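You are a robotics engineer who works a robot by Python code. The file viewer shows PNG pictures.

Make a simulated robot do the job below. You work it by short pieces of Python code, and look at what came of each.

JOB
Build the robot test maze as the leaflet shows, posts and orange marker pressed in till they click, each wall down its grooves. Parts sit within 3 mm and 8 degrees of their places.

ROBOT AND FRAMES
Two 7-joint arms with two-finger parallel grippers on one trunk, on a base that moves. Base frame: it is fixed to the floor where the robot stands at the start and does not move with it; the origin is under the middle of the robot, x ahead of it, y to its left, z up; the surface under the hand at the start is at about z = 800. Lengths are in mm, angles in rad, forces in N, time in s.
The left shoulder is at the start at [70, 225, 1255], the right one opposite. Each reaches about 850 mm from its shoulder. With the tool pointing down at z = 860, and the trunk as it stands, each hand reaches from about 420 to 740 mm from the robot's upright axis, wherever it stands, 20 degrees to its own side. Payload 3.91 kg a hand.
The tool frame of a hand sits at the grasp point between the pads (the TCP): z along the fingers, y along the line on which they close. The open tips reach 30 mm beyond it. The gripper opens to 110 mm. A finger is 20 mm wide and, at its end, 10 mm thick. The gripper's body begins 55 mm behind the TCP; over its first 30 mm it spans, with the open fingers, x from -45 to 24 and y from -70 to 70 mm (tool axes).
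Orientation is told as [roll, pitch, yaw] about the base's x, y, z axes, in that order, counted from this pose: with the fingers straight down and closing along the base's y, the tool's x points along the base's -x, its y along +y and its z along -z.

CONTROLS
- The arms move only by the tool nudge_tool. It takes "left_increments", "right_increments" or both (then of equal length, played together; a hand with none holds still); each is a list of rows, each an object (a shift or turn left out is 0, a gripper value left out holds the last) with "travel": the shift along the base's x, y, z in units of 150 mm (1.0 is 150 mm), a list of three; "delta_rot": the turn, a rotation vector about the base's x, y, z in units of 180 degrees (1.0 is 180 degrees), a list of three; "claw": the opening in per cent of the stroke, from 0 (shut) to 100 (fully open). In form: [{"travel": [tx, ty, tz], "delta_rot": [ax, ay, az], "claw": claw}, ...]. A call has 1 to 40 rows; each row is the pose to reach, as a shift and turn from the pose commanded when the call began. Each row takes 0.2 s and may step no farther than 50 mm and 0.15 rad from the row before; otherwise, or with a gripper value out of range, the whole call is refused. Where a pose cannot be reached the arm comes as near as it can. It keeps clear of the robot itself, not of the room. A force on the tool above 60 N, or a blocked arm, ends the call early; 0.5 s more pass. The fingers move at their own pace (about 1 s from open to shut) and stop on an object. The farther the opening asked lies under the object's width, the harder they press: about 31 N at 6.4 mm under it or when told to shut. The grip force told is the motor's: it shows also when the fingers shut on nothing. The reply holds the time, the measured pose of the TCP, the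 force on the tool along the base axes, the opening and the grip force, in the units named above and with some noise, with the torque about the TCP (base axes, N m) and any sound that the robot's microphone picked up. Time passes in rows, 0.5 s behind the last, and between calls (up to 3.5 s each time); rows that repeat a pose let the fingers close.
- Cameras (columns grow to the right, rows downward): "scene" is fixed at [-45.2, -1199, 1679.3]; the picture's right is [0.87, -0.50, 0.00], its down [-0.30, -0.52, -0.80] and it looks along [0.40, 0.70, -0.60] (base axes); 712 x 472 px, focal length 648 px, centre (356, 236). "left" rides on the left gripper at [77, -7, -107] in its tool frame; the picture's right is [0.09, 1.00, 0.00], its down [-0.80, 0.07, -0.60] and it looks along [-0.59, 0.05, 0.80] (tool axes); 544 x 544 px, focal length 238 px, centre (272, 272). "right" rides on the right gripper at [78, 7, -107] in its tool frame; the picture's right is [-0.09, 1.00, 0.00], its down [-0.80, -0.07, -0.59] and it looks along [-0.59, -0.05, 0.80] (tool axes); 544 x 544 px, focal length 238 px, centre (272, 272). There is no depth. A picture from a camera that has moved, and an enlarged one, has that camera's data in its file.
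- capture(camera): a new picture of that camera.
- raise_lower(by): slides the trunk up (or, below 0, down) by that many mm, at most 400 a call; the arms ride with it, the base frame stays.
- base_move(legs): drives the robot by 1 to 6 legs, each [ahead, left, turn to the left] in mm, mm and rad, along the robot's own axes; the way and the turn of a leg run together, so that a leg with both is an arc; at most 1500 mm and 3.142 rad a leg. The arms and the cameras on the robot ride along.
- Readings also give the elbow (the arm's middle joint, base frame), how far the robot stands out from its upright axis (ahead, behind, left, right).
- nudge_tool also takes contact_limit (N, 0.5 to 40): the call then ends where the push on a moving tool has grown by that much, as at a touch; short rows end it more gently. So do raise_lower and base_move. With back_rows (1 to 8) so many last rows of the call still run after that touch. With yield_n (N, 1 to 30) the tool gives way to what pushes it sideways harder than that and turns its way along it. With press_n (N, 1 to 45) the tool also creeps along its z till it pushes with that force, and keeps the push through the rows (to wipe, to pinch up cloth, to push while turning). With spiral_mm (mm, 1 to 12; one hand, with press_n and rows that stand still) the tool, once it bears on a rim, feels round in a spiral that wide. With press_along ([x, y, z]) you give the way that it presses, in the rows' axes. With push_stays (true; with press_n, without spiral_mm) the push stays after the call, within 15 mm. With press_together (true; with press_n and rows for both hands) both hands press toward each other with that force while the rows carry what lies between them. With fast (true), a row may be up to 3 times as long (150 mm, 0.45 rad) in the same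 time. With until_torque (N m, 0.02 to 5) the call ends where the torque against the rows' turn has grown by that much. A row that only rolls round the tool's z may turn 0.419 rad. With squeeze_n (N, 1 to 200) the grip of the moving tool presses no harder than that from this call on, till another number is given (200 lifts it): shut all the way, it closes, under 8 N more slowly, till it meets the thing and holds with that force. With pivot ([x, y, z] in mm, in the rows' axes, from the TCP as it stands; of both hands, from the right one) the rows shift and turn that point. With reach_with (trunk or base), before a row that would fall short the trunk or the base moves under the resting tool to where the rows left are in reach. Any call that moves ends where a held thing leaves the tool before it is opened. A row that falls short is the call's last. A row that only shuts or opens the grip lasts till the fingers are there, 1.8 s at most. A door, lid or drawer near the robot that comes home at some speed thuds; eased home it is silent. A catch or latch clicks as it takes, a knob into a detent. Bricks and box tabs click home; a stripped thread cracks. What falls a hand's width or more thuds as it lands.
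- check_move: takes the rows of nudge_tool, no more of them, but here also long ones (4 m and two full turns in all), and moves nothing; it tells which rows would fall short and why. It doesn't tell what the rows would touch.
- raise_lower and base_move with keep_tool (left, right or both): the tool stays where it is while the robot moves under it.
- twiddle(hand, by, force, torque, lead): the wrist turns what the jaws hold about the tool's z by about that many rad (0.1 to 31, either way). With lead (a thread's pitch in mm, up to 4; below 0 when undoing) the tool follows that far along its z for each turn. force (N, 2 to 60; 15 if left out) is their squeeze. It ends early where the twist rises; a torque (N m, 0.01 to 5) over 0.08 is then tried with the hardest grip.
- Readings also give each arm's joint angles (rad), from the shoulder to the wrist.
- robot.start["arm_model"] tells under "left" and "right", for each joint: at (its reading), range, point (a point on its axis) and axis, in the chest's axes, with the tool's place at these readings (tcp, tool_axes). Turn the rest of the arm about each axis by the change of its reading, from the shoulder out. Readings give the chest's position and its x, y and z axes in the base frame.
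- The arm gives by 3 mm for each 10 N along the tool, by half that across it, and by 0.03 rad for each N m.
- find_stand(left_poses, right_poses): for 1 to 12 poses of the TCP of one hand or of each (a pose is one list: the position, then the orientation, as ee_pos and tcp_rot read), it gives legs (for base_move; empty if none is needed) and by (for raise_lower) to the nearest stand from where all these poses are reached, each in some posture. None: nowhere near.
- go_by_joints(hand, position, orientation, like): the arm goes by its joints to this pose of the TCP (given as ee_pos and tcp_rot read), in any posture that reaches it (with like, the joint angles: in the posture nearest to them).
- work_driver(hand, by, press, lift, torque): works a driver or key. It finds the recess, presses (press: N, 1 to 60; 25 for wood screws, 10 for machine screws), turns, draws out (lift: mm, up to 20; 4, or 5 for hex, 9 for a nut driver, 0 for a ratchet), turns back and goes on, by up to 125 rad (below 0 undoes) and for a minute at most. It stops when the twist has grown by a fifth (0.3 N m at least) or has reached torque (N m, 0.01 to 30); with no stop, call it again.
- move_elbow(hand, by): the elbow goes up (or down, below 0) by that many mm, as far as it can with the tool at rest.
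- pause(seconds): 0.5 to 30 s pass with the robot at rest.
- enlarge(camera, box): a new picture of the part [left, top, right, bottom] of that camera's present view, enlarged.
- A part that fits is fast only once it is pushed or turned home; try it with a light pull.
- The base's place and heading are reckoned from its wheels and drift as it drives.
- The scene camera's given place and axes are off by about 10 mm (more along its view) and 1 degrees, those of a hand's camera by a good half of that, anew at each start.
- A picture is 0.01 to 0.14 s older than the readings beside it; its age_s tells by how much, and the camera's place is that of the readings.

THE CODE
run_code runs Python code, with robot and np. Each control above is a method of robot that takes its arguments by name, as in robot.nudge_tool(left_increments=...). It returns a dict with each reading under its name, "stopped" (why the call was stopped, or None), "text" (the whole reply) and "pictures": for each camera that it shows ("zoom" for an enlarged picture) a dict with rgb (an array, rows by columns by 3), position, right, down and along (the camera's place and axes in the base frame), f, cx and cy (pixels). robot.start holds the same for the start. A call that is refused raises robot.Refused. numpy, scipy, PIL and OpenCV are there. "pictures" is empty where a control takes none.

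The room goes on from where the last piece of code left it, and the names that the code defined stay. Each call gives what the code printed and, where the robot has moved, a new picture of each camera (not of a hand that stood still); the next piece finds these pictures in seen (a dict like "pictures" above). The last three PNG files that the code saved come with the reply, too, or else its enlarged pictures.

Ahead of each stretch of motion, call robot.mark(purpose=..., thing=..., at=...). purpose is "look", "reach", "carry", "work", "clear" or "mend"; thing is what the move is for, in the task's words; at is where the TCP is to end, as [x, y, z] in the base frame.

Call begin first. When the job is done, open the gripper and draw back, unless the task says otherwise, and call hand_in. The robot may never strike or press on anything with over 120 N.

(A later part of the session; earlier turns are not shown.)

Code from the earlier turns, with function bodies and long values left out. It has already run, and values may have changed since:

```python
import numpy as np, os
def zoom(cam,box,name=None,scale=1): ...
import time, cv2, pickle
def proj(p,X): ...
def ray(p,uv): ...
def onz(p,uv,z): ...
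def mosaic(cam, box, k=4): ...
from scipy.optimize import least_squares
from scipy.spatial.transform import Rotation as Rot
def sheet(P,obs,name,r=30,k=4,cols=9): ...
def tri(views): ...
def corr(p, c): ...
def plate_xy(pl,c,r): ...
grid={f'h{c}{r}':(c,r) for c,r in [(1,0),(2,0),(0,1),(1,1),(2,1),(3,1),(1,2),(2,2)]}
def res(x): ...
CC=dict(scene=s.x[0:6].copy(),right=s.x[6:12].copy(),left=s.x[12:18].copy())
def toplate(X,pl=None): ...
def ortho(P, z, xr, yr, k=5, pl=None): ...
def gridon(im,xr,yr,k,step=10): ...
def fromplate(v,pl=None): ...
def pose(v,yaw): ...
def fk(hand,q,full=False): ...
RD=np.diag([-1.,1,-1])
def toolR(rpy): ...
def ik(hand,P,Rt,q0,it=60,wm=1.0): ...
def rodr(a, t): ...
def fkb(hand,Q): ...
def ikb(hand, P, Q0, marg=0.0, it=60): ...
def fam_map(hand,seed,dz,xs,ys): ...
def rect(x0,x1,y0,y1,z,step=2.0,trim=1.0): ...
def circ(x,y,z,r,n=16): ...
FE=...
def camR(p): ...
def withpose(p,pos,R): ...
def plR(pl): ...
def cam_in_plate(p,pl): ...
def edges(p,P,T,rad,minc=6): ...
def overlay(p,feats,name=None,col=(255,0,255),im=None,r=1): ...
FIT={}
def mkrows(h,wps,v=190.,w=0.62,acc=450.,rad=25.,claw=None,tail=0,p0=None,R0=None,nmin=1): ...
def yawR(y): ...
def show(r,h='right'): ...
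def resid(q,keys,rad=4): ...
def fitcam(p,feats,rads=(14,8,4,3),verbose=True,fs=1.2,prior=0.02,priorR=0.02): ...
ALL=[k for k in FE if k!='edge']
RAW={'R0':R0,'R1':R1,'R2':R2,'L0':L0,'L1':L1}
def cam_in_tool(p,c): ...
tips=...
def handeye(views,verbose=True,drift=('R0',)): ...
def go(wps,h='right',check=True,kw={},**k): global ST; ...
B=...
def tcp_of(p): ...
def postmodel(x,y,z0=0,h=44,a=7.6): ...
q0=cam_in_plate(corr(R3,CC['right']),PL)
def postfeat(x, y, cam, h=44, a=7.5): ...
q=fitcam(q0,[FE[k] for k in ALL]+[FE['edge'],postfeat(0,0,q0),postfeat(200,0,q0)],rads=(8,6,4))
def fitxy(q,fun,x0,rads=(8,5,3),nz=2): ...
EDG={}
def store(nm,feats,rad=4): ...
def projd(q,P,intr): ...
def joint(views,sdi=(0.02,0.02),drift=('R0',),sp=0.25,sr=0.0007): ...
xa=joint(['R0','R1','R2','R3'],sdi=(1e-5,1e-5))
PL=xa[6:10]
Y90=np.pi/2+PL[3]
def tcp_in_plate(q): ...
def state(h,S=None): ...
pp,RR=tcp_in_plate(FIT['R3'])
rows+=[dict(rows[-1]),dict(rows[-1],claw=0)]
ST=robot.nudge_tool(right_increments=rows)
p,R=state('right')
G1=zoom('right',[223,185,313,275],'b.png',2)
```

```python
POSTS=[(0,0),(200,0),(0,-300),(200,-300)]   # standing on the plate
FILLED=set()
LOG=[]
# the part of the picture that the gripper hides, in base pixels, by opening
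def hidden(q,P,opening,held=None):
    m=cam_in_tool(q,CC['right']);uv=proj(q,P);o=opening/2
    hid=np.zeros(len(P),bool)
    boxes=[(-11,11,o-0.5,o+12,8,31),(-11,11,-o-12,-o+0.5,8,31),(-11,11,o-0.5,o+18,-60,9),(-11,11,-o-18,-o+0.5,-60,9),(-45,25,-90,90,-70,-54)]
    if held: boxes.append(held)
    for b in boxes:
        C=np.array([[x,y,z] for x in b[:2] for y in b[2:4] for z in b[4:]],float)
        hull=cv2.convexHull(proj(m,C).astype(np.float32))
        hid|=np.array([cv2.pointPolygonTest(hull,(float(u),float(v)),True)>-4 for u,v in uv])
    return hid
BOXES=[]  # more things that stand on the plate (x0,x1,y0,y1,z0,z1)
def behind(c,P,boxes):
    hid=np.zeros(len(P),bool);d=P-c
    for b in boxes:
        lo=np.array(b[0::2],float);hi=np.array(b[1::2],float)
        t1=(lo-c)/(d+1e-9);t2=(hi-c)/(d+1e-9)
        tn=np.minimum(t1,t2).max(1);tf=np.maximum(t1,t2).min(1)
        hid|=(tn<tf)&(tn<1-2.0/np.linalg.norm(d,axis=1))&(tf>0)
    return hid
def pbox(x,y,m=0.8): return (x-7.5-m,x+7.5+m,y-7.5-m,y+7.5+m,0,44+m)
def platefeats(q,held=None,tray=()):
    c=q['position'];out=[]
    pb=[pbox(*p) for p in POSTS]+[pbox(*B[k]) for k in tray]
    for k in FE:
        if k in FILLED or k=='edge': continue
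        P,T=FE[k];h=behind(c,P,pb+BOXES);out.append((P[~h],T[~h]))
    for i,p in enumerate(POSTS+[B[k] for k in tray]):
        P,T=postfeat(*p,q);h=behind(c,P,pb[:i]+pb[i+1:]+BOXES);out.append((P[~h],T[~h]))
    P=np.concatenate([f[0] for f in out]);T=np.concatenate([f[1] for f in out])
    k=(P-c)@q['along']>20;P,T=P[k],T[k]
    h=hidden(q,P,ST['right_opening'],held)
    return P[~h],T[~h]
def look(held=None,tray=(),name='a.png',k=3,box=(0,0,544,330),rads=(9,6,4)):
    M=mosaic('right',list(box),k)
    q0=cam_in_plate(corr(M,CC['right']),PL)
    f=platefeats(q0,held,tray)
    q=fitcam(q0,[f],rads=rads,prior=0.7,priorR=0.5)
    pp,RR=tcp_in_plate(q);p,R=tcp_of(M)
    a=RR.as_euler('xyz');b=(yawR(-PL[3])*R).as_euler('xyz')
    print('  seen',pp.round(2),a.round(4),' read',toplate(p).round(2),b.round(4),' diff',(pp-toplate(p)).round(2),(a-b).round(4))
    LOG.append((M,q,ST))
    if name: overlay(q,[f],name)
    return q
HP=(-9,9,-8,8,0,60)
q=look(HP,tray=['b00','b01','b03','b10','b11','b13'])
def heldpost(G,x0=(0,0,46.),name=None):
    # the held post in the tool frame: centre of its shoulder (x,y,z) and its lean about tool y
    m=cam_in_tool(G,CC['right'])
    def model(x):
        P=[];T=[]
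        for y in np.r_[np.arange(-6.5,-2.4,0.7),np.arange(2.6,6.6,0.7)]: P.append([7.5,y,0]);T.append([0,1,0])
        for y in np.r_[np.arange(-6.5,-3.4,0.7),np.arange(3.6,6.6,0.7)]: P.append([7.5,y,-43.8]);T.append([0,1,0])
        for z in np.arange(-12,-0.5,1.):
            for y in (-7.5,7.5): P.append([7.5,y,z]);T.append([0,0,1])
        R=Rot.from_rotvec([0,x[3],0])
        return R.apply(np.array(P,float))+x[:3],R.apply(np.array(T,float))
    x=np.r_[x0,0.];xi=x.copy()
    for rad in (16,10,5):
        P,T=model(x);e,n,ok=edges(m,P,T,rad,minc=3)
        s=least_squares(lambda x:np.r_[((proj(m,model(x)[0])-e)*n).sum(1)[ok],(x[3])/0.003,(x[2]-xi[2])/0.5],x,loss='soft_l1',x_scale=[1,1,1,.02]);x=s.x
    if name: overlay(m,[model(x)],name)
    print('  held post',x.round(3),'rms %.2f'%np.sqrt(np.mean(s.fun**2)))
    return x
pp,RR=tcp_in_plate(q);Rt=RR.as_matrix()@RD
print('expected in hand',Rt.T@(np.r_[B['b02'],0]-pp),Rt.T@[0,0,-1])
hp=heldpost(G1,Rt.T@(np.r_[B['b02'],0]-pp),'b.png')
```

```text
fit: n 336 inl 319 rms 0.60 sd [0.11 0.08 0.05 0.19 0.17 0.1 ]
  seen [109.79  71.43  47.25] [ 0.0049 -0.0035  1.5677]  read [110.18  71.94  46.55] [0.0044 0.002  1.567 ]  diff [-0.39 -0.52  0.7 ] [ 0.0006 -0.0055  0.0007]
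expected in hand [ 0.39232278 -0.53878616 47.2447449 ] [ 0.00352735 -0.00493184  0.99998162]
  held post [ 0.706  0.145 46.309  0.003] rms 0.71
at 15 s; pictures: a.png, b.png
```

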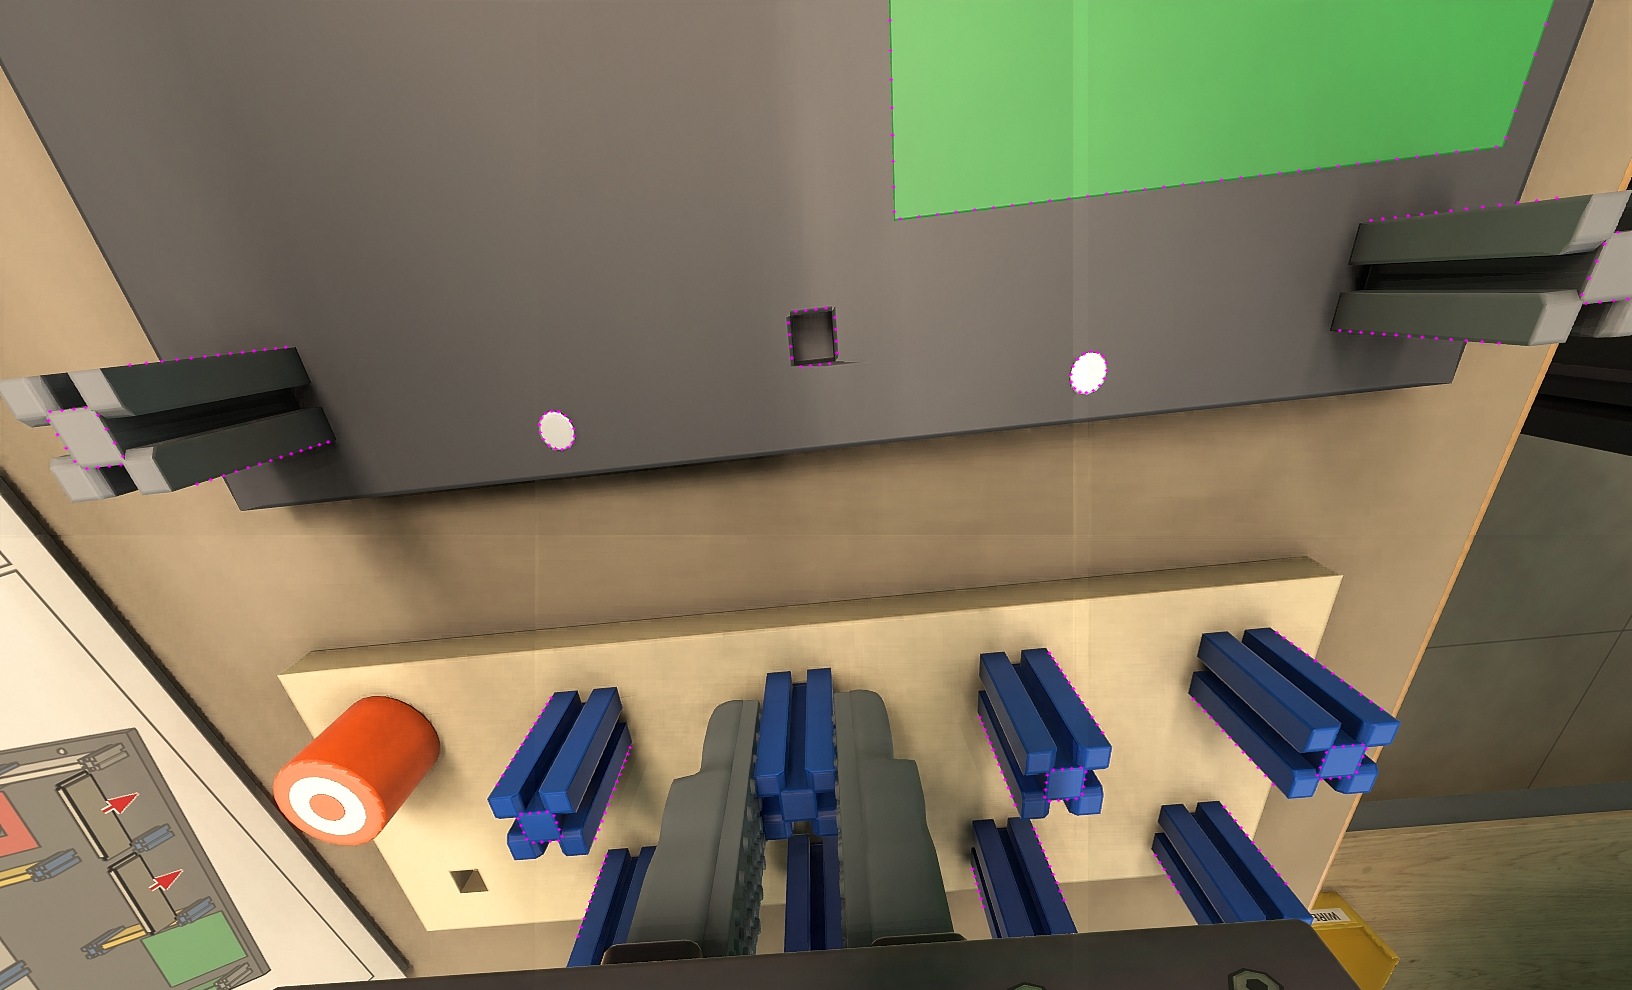

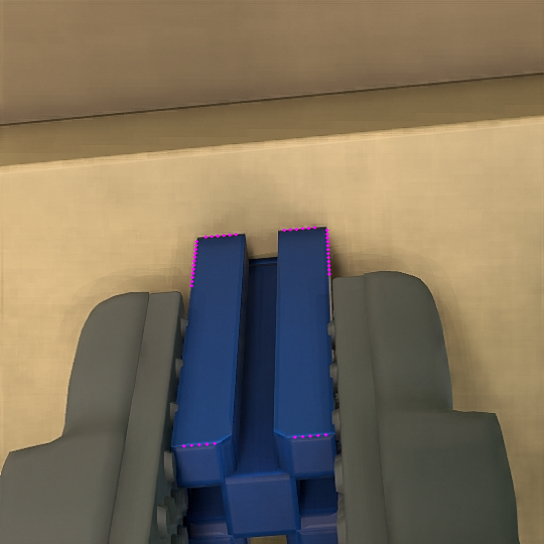

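```python
def node(k): c,r_=grid[k];return np.array([100.*r_,-100.*c])
def PW(xy,z): return fromplate((xy[0],xy[1],z))
def mark(pu,th,at): robot.mark(purpose=pu,thing=th,at=[float(round(a,1)) for a in at])
def pmove(wps,seenpose=None,**k):
    """waypoints in the plate frame: (x,y,z) or ((x,y,z),Rot in plate frame); from the seen pose if given"""
    if seenpose is None: p0,R0=state('right')
    else: p0,R0=fromplate(seenpose[0]),yawR(PL[3])*seenpose[1]
    W=[(fromplate(w[0]),yawR(PL[3])*w[1]) if len(w)==2 else (fromplate(w),None) for w in wps]
    return mkrows('right',W,p0=p0,R0=R0,**k)
def run(rows,check=True,**kw):
    global ST
    if check:
        c=robot.check_move(right_increments=rows)['text']
        if 'every row is in reach' not in c: raise Exception(c)
    ST=robot.nudge_tool(right_increments=rows,**kw);show(ST);return ST
Q90=yawR(np.pi/2)
t=node('h21');b=B['b02']
mark('carry','blue post to its hole',PW(t,46))
sp=tcp_in_plate(q)
run(pmove([(sp[0][0],sp[0][1],117),((t[0],t[1],117),Q90),(t[0],t[1]+0.7,70)],sp,rad=[25,30]))
q=look(HP)
G1=zoom('right',[223,185,313,275]);hp=heldpost(G1,hp[:3],'b.png')
```

```text
t 17.7 stopped None | pos [493.7, -351.1, 881.1] rot [-0.004, 0.001, 1.54] | F [-0.1, 0.6, 0.0] M [0.0, 0.01, 0.02] | open 14.6 31.1
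   q [1.721, 0.99, -2.14, 2.023, -1.131, -0.119, 1.014] chest z 1254.0 ["right joints allow a turn about the tool's z of: [1.92, -4.014]"]
  fit: n 283 inl 259 rms 0.84 sd [0.19 0.09 0.06 0.17 0.23 0.19]
  seen [  99.76 -199.92   69.82] [-0.0016 -0.0002  1.5781]  read [ 100.5  -200.05   69.26] [-0.0041  0.      1.578 ]  diff [-0.74  0.13  0.55] [ 0.0025 -0.0003  0.0001]
  held post [ 0.63   0.119 46.393 -0.003] rms 0.73
at 18 s; pictures: scene, right, a.png, b.png
```

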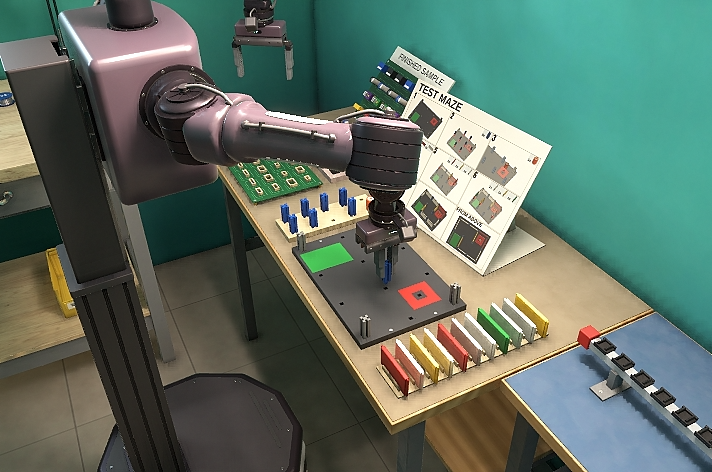

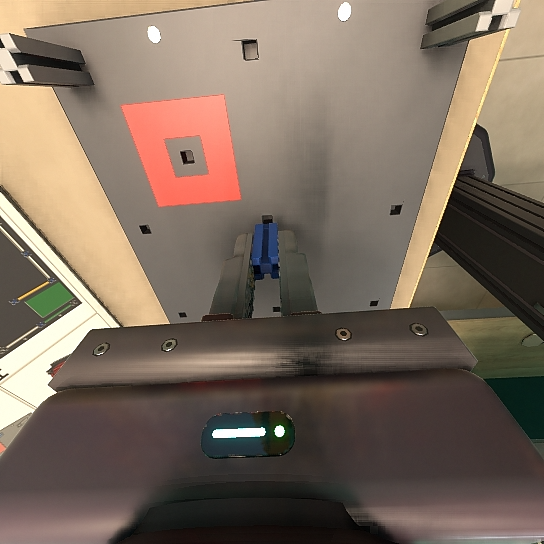

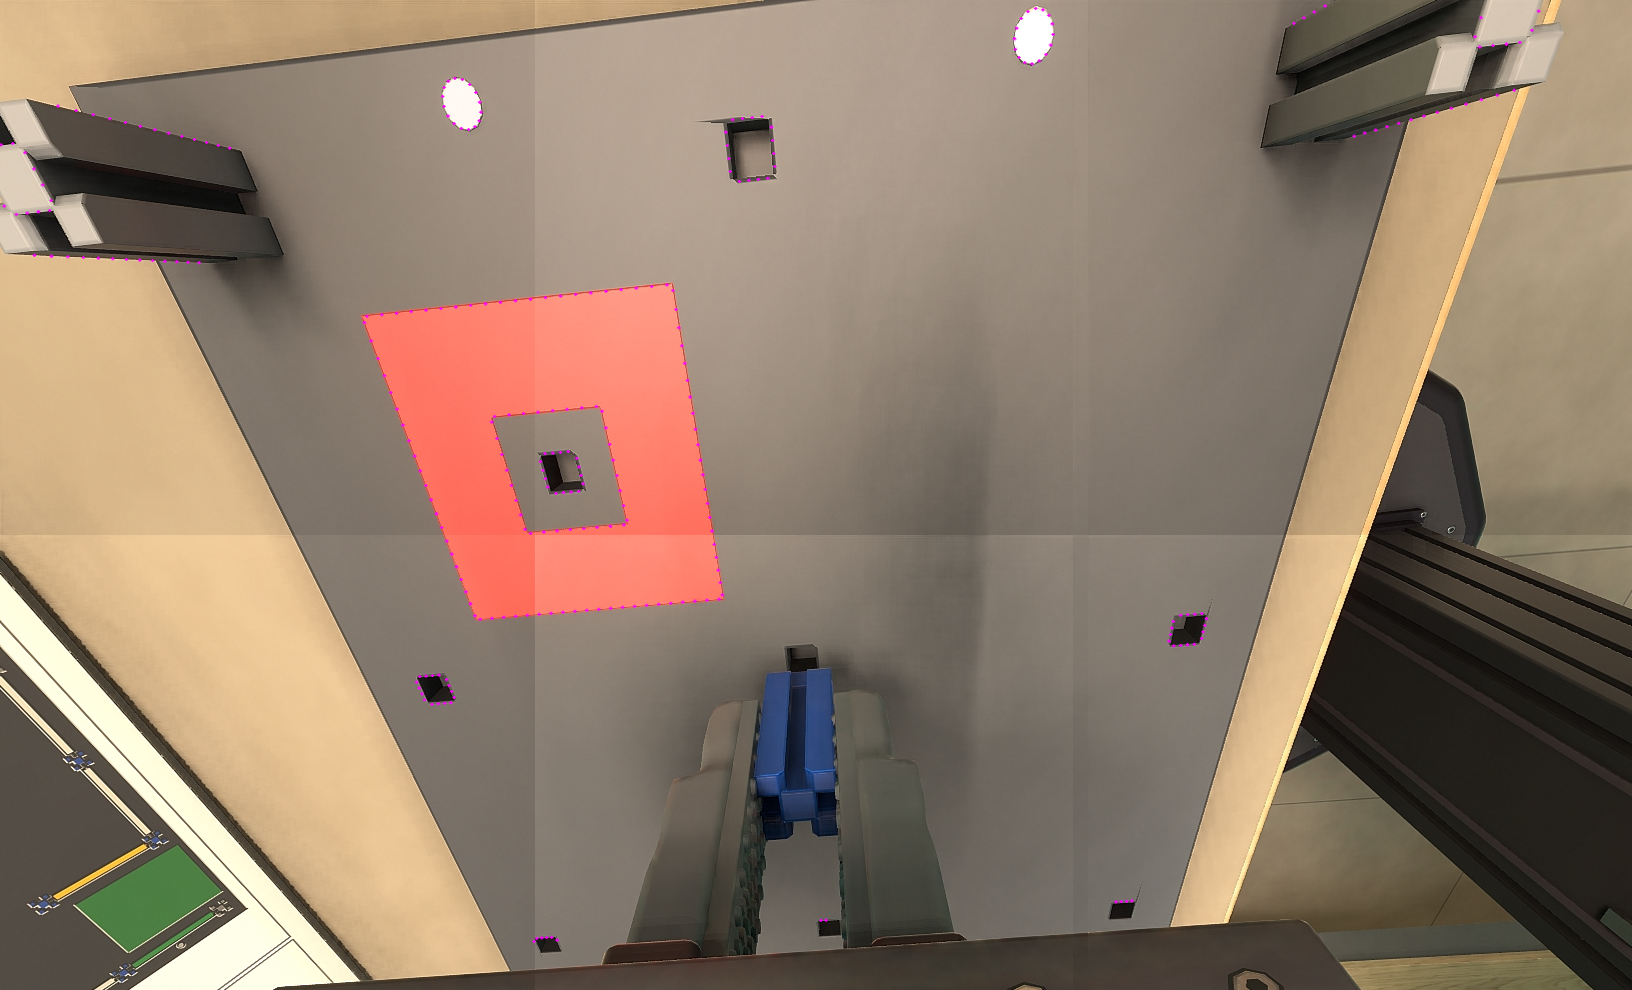

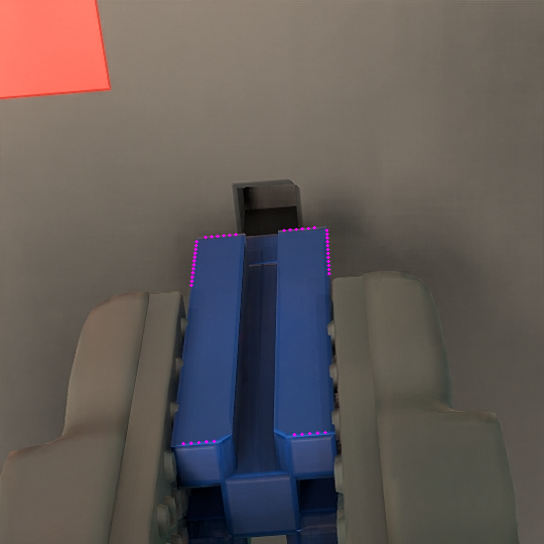

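```python
def aim(q,hp,t,Q=Q90,peg=9):
    """TCP pose (plate frame) that seats the held post at t"""
    sp=tcp_in_plate(q);Rt=sp[1].as_matrix()@RD
    tip=sp[0]+Rt@(hp[:3]+[0,0,peg])
    print('  peg tip now',tip.round(2),'off',(tip[:2]-t).round(2))
    Rq=Q.as_matrix()@RD
    seat=np.r_[t,0]-Rq@hp[:3]
    return sp,seat
sp,seat=aim(q,hp,t);print(seat)
mark('work','press the blue post in till it clicks',fromplate(seat))
rows=pmove([(seat+[0,0,14],Q90),tuple(seat+[0,0,-1.0])],sp,v=25,rad=2)
run(rows,contact_limit=8)
q=look(HP);G1=zoom('right',[223,185,313,275]);hp2=heldpost(G1,hp[:3],'b.png');aim(q,hp2,t)
```

```text
peg tip now [  99.74 -200.53   14.42] off [-0.26 -0.53]
[ 100.1187041  -199.37034917   46.39336334]
t 19.2 stopped None | pos [493.1, -350.8, 859.9] rot [-0.002, 0.002, 1.531] | F [-0.3, 0.7, 5.5] M [0.05, 0.02, 0.0] | open 14.6 31.2
   q [1.663, 0.969, -2.152, 1.981, -1.08, -0.15, 0.998] chest z 1254.4 ["right joints allow a turn about the tool's z of: [2.094, -4.014]", 'heard: snap']
  fit: n 227 inl 176 rms 0.82 sd [0.16 0.14 0.08 0.28 0.22 0.18]
  seen [ 100.3  -199.62   47.04] [ 0.0015 -0.0005  1.5697]  read [  99.53 -199.7    46.24] [-0.0034  0.0002  1.5687]  diff [0.77 0.08 0.8 ] [ 0.0049 -0.0007  0.001 ]
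  held post [ 0.772  0.154 46.177 -0.004] rms 0.38
  peg tip now [ 100.06 -200.36   -8.14] off [ 0.06 -0.36]
at 19 s; pictures: scene, right, a.png, b.png
```

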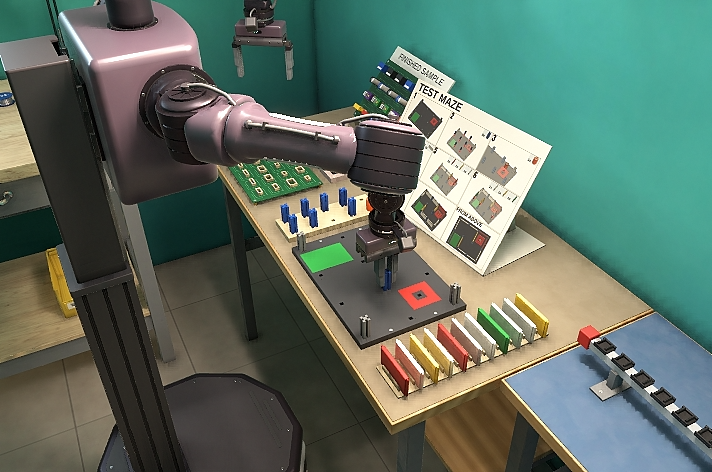

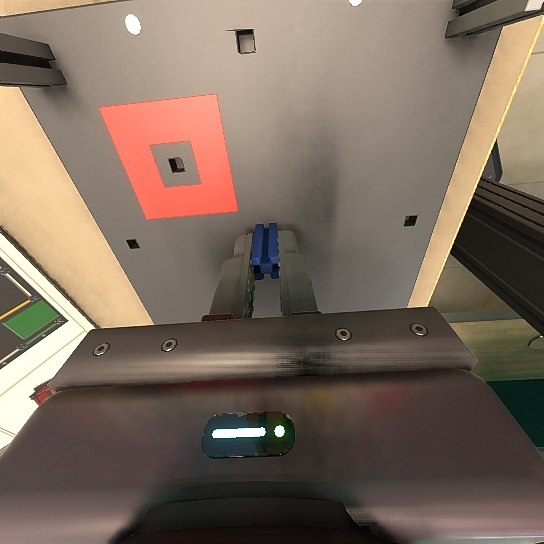

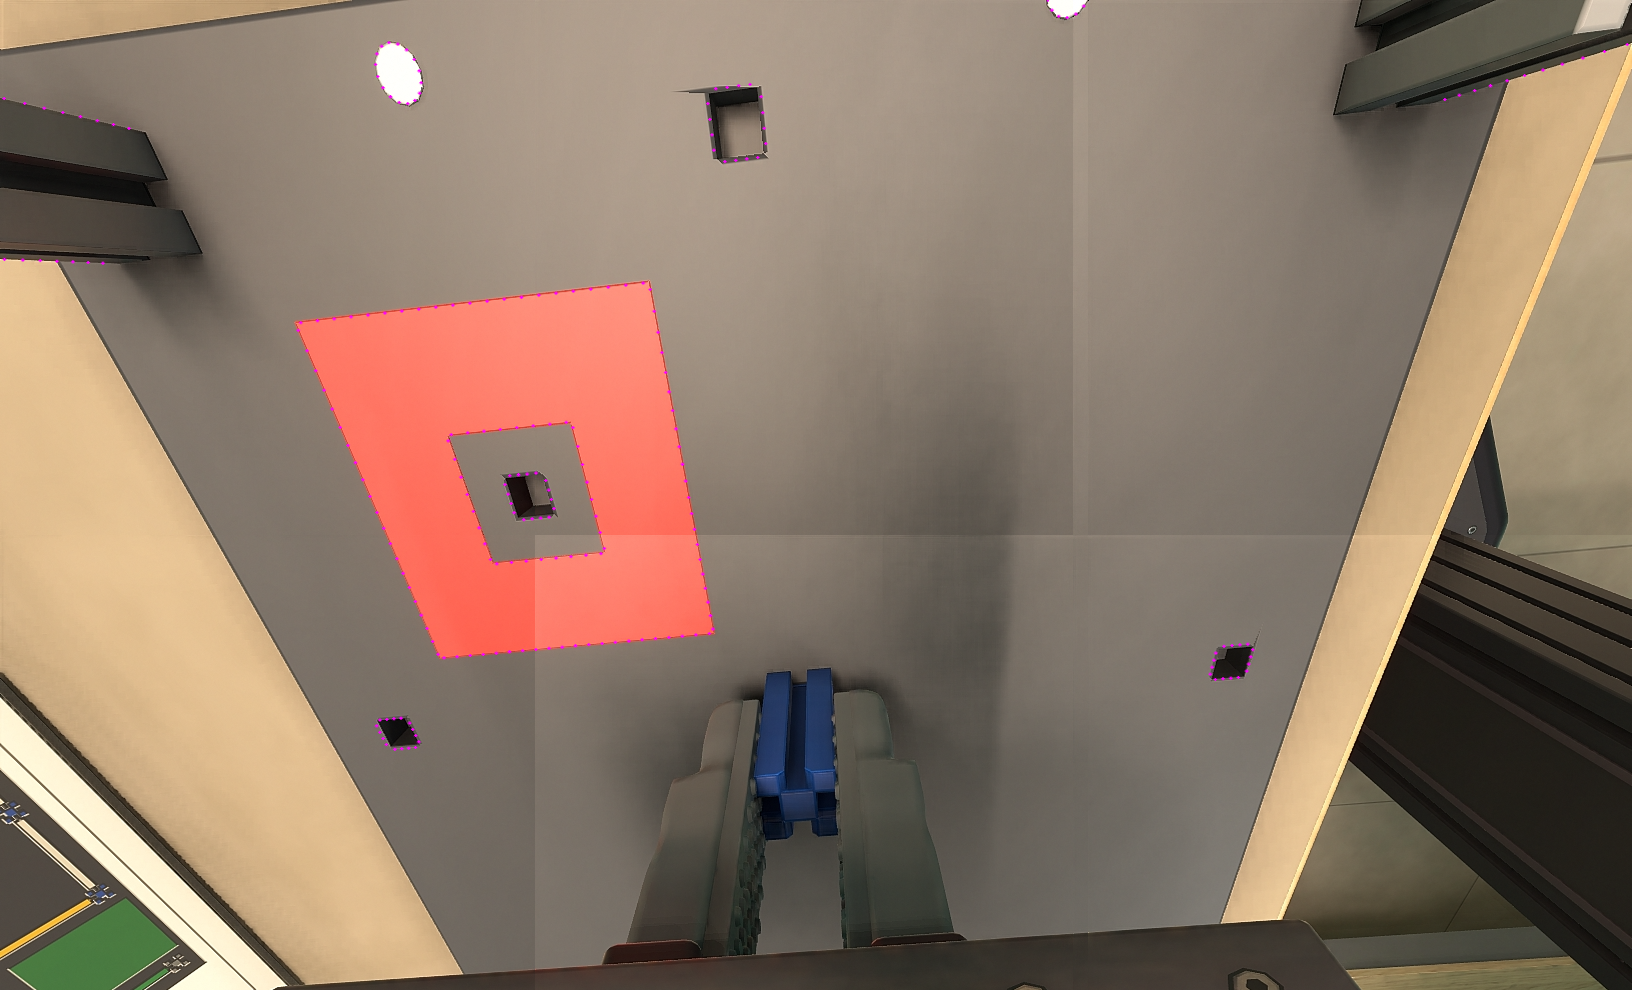

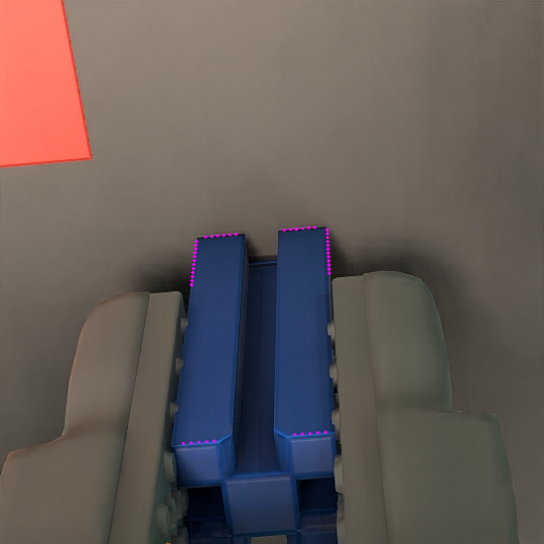

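```python
def dz(*zs,claw=None):
    rows=[{'travel':[0,0,z/150]} for z in zs]
    if claw is not None:
        for r_ in rows:r_['claw']=claw/1.1
    return rows
run(dz(-1,-2,-2,-2),check=False)
run(dz(2,4,4.5,4.5,4.5),check=False)
q=look(HP,name=None)
```

```text
t 20.1 stopped None | pos [493.2, -350.8, 859.9] rot [-0.001, 0.002, 1.532] | F [-2.1, -0.9, 10.9] M [-0.02, 0.05, -0.04] | open 14.6 31.3
   q [1.662, 0.965, -2.15, 1.974, -1.08, -0.147, 0.997] chest z 1253.5 ["right joints allow a turn about the tool's z of: [2.094, -4.014]"]
t 21.3 stopped None | pos [493.3, -350.8, 859.9] rot [-0.001, 0.002, 1.531] | F [-1.6, -0.4, -0.2] M [0.04, -0.02, 0.07] | open 14.6 31.1
   q [1.663, 0.969, -2.149, 1.979, -1.082, -0.148, 0.998] chest z 1255.3 ["right joints allow a turn about the tool's z of: [2.094, -4.014]"]
  fit: n 225 inl 174 rms 0.88 sd [0.16 0.15 0.08 0.29 0.22 0.18]
  seen [ 100.36 -199.61   46.93] [ 0.0036 -0.001   1.5697]  read [ 100.16 -199.73   46.41] [-0.0007 -0.0009  1.5698]  diff [0.2  0.12 0.52] [ 0.0043 -0.0001 -0.0001]
at 21 s; pictures: scene, 156_zoom.png, 157_zoom.png, 158_zoom.png
```

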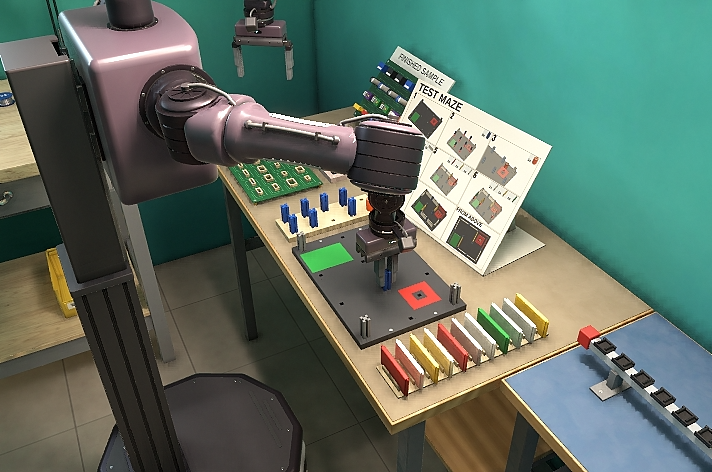

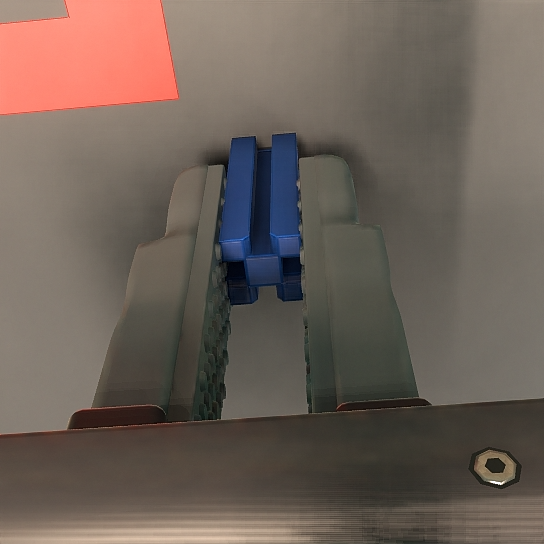

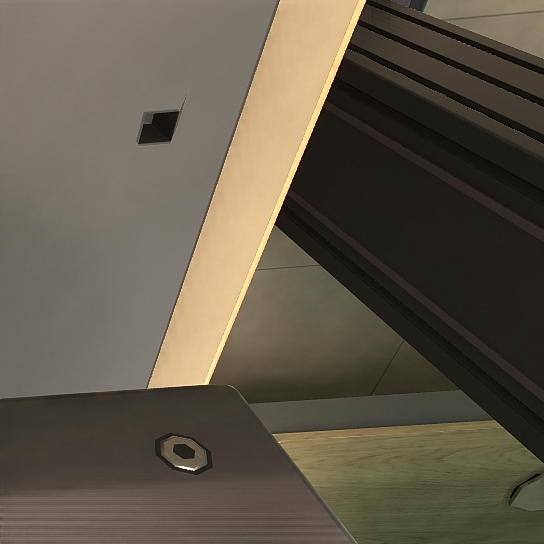

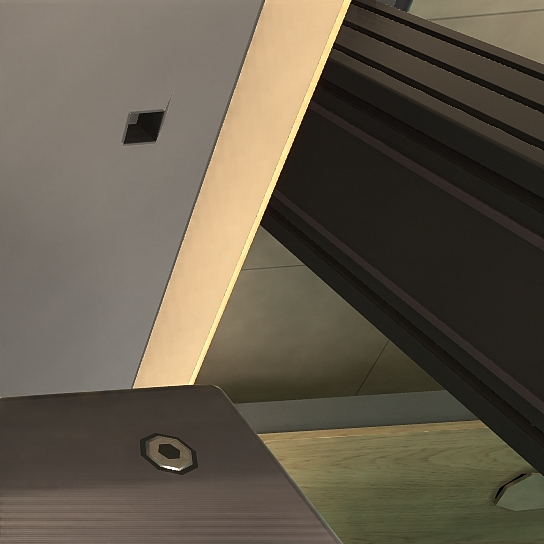

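```python
run(dz(1.6,1.6,1.6),check=False)
q=look(HP,name='a.png')
```

```text
t 22.0 stopped None | pos [493.2, -350.9, 859.9] rot [-0.001, 0.0, 1.531] | F [-2.0, 3.5, -6.7] M [0.03, -0.03, 0.01] | open 14.6 30.9
   q [1.663, 0.972, -2.149, 1.981, -1.082, -0.15, 0.998] chest z 1254.3 ["right joints allow a turn about the tool's z of: [2.094, -4.014]"]
  fit: n 225 inl 171 rms 0.86 sd [0.17 0.15 0.08 0.29 0.23 0.18]
  seen [ 100.43 -199.61   46.92] [ 0.0043 -0.001   1.5696]  read [ 100.1  -199.75   46.45] [-0.0011 -0.0026  1.57  ]  diff [0.33 0.14 0.47] [ 0.0054  0.0017 -0.0003]
at 22 s; pictures: scene, a.png
```

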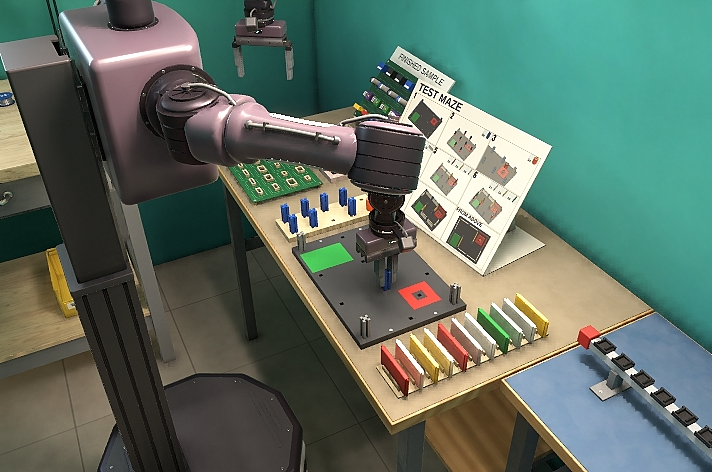

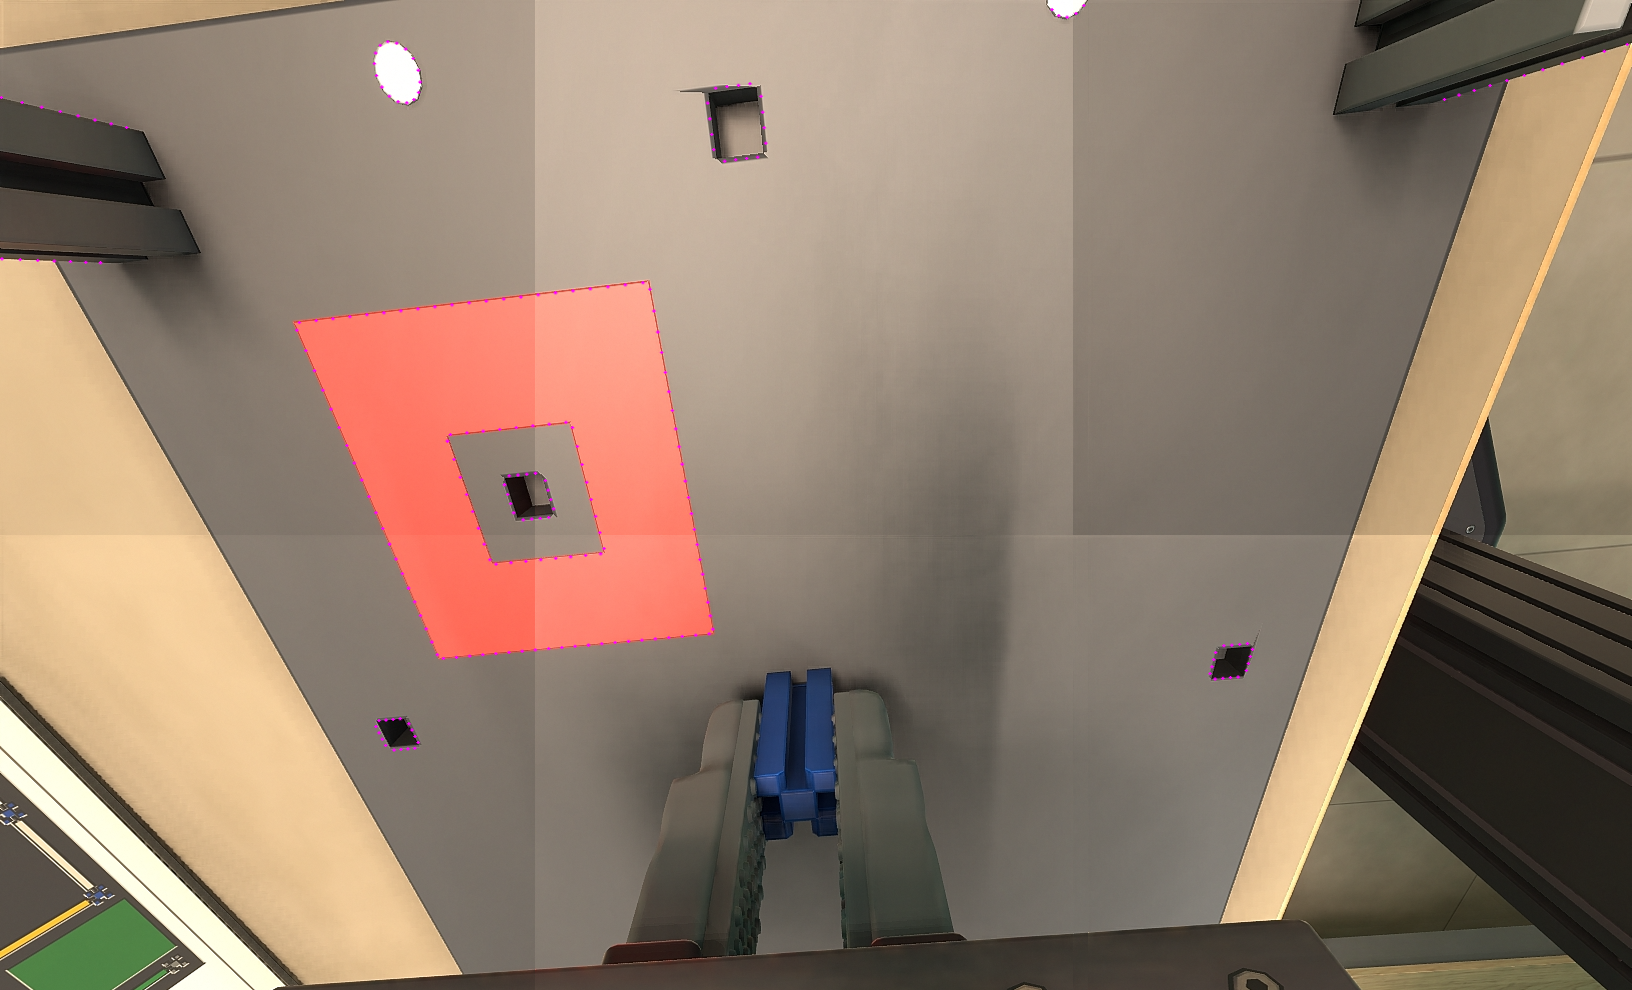

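```python
TRAY=['b00','b01','b03','b10','b11','b12','b13']
def cmdpose(q):
    """where the hand is aimed: the seen pose, plus what the load bends it by"""
    p,R=tcp_in_plate(q);F=plR(PL).T@np.array(ST['right_wrist_force'])
    F=np.where(np.abs(F)>1.2,F,0)
    return p-F*np.array([0.15,0.15,0.3]),R
def fetch(bk,thing='next blue post',zg=46.5,op=32,zt=96):
    global q,hp
    sp=cmdpose(q);b=B[bk]
    mark('clear','pressed-in post',fromplate((sp[0][0],sp[0][1],zt)))
    run([{'travel':[0,0,0],'claw':op/1.1}],check=False)
    mark('reach',thing,PW(b,zg))
    rows=pmove([(sp[0][0],sp[0][1],zt),((b[0],b[1],zt),Q90),(b[0],b[1],zg)],sp,rad=[20,20],claw=op)
    rows+=[dict(rows[-1]),dict(rows[-1],claw=0)]
    run(rows)
    if bk in TRAY: TRAY.remove(bk)
    q=look(HP if bk!='mk' else (-12,12,-12,12,0,60),tray=TRAY,name='c.png')
    pp,RR=tcp_in_plate(q);Rt=RR.as_matrix()@RD
    hp=np.r_[Rt.T@(np.r_[b,-0.2]-pp),0];print('  expected in hand',hp.round(2))
def carry(hk,zt=117):
    global q,hp,t
    t=node(hk);sp=cmdpose(q)
    seat=np.r_[t,0]-Q90.as_matrix()@RD@hp[:3]
    mark('carry','blue post to its hole',fromplate(seat))
    run(pmove([(sp[0][0],sp[0][1],zt),((seat[0],seat[1],zt),Q90),tuple(seat+[0,0,22])],sp,rad=[25,30]))
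    q=look(HP,tray=TRAY)
    G=zoom('right',[223,185,313,275]);z0=hp[2];hp=heldpost(G,hp[:3],'b.png')
    # the picture leaves the distance open: keep the height known from the tray
    hp[0]-=(z0-hp[2])*0.44;hp[2]=z0
    aim(q,hp,t)
def insert(hk,thing='blue post',held=HP):
    global q
    sp,seat=aim(q,hp,node(hk))
    mark('work','press the %s in till it clicks'%thing,fromplate(seat))
    r=run(pmove([(seat+[0,0,14],Q90),tuple(seat+[0,0,-2.5])],sp,v=25,rad=2),contact_limit=14)
    FILLED.add(hk)
    q=look(held,tray=TRAY,name='a.png');print('  height over seat %.2f'%(tcp_in_plate(q)[0][2]-seat[2]))
    assert 'snap' in r['text'] or 'click' in r['text']
    if hk!='hm': POSTS.append(tuple(node(hk)))
FILLED.add('h21');POSTS.append((100.,-200.))
fetch('b03');assert 13.5<ST['right_opening']<15.6
carry('h22')
```

```text
t 23.2 stopped None | pos [492.8, -351.2, 860.4] rot [-0.002, 0.0, 1.531] | F [-0.6, -0.3, 0.7] M [0.0, -0.02, 0.01] | open 32.6 0.1
   q [1.663, 0.972, -2.149, 1.983, -1.084, -0.15, 0.998] chest z 1254.4 ["right joints allow a turn about the tool's z of: [2.094, -4.014]"]
t 26.6 stopped None | pos [563.4, -79.6, 860.6] rot [-0.008, 0.007, 1.531] | F [0.3, -1.0, 0.2] M [-0.02, -0.02, 0.07] | open 14.2 31.0
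   q [1.538, 0.077, -1.965, 1.391, -1.176, 0.023, 1.368] chest z 1252.9 ["right joints allow a turn about the tool's z of: [1.745, -4.712]"]
  fit: n 244 inl 236 rms 0.56 sd [0.2  0.13 0.09 0.25 0.33 0.2 ]
  seen [159.91  72.77  46.97] [-0.0083  0.004   1.5683]  read [159.49  73.49  45.98] [-0.0075  0.0039  1.5687]  diff [ 0.42 -0.72  0.99] [-0.0008  0.0001 -0.0005]
  expected in hand [ 1.38  0.2  47.18  0.  ]
t 29.5 stopped None | pos [593.5, -356.1, 881.1] rot [-0.001, 0.002, 1.533] | F [-0.3, -0.1, 0.2] M [-0.03, -0.03, 0.01] | open 14.2 30.8
   q [1.73, 0.771, -2.15, 1.637, -1.094, 0.08, 0.892] chest z 1252.4 ["right joints allow a turn about the tool's z of: [2.269, -4.014]"]
  fit: n 237 inl 203 rms 0.88 sd [0.15 0.18 0.09 0.27 0.22 0.2 ]
  seen [ 200.22 -201.03   68.43] [ 0.0027 -0.0018  1.57  ]  read [ 200.42 -202.09   67.66] [ 0.0002 -0.0016  1.5712]  diff [-0.2   1.06  0.77] [ 0.0025 -0.0002 -0.0012]
  held post [ 1.626 -0.014 46.948 -0.005] rms 1.05
  peg tip now [ 200.09 -202.45   12.25] off [ 0.09 -2.45]
at 29 s; pictures: scene, right, c.png, a.png, b.png
```

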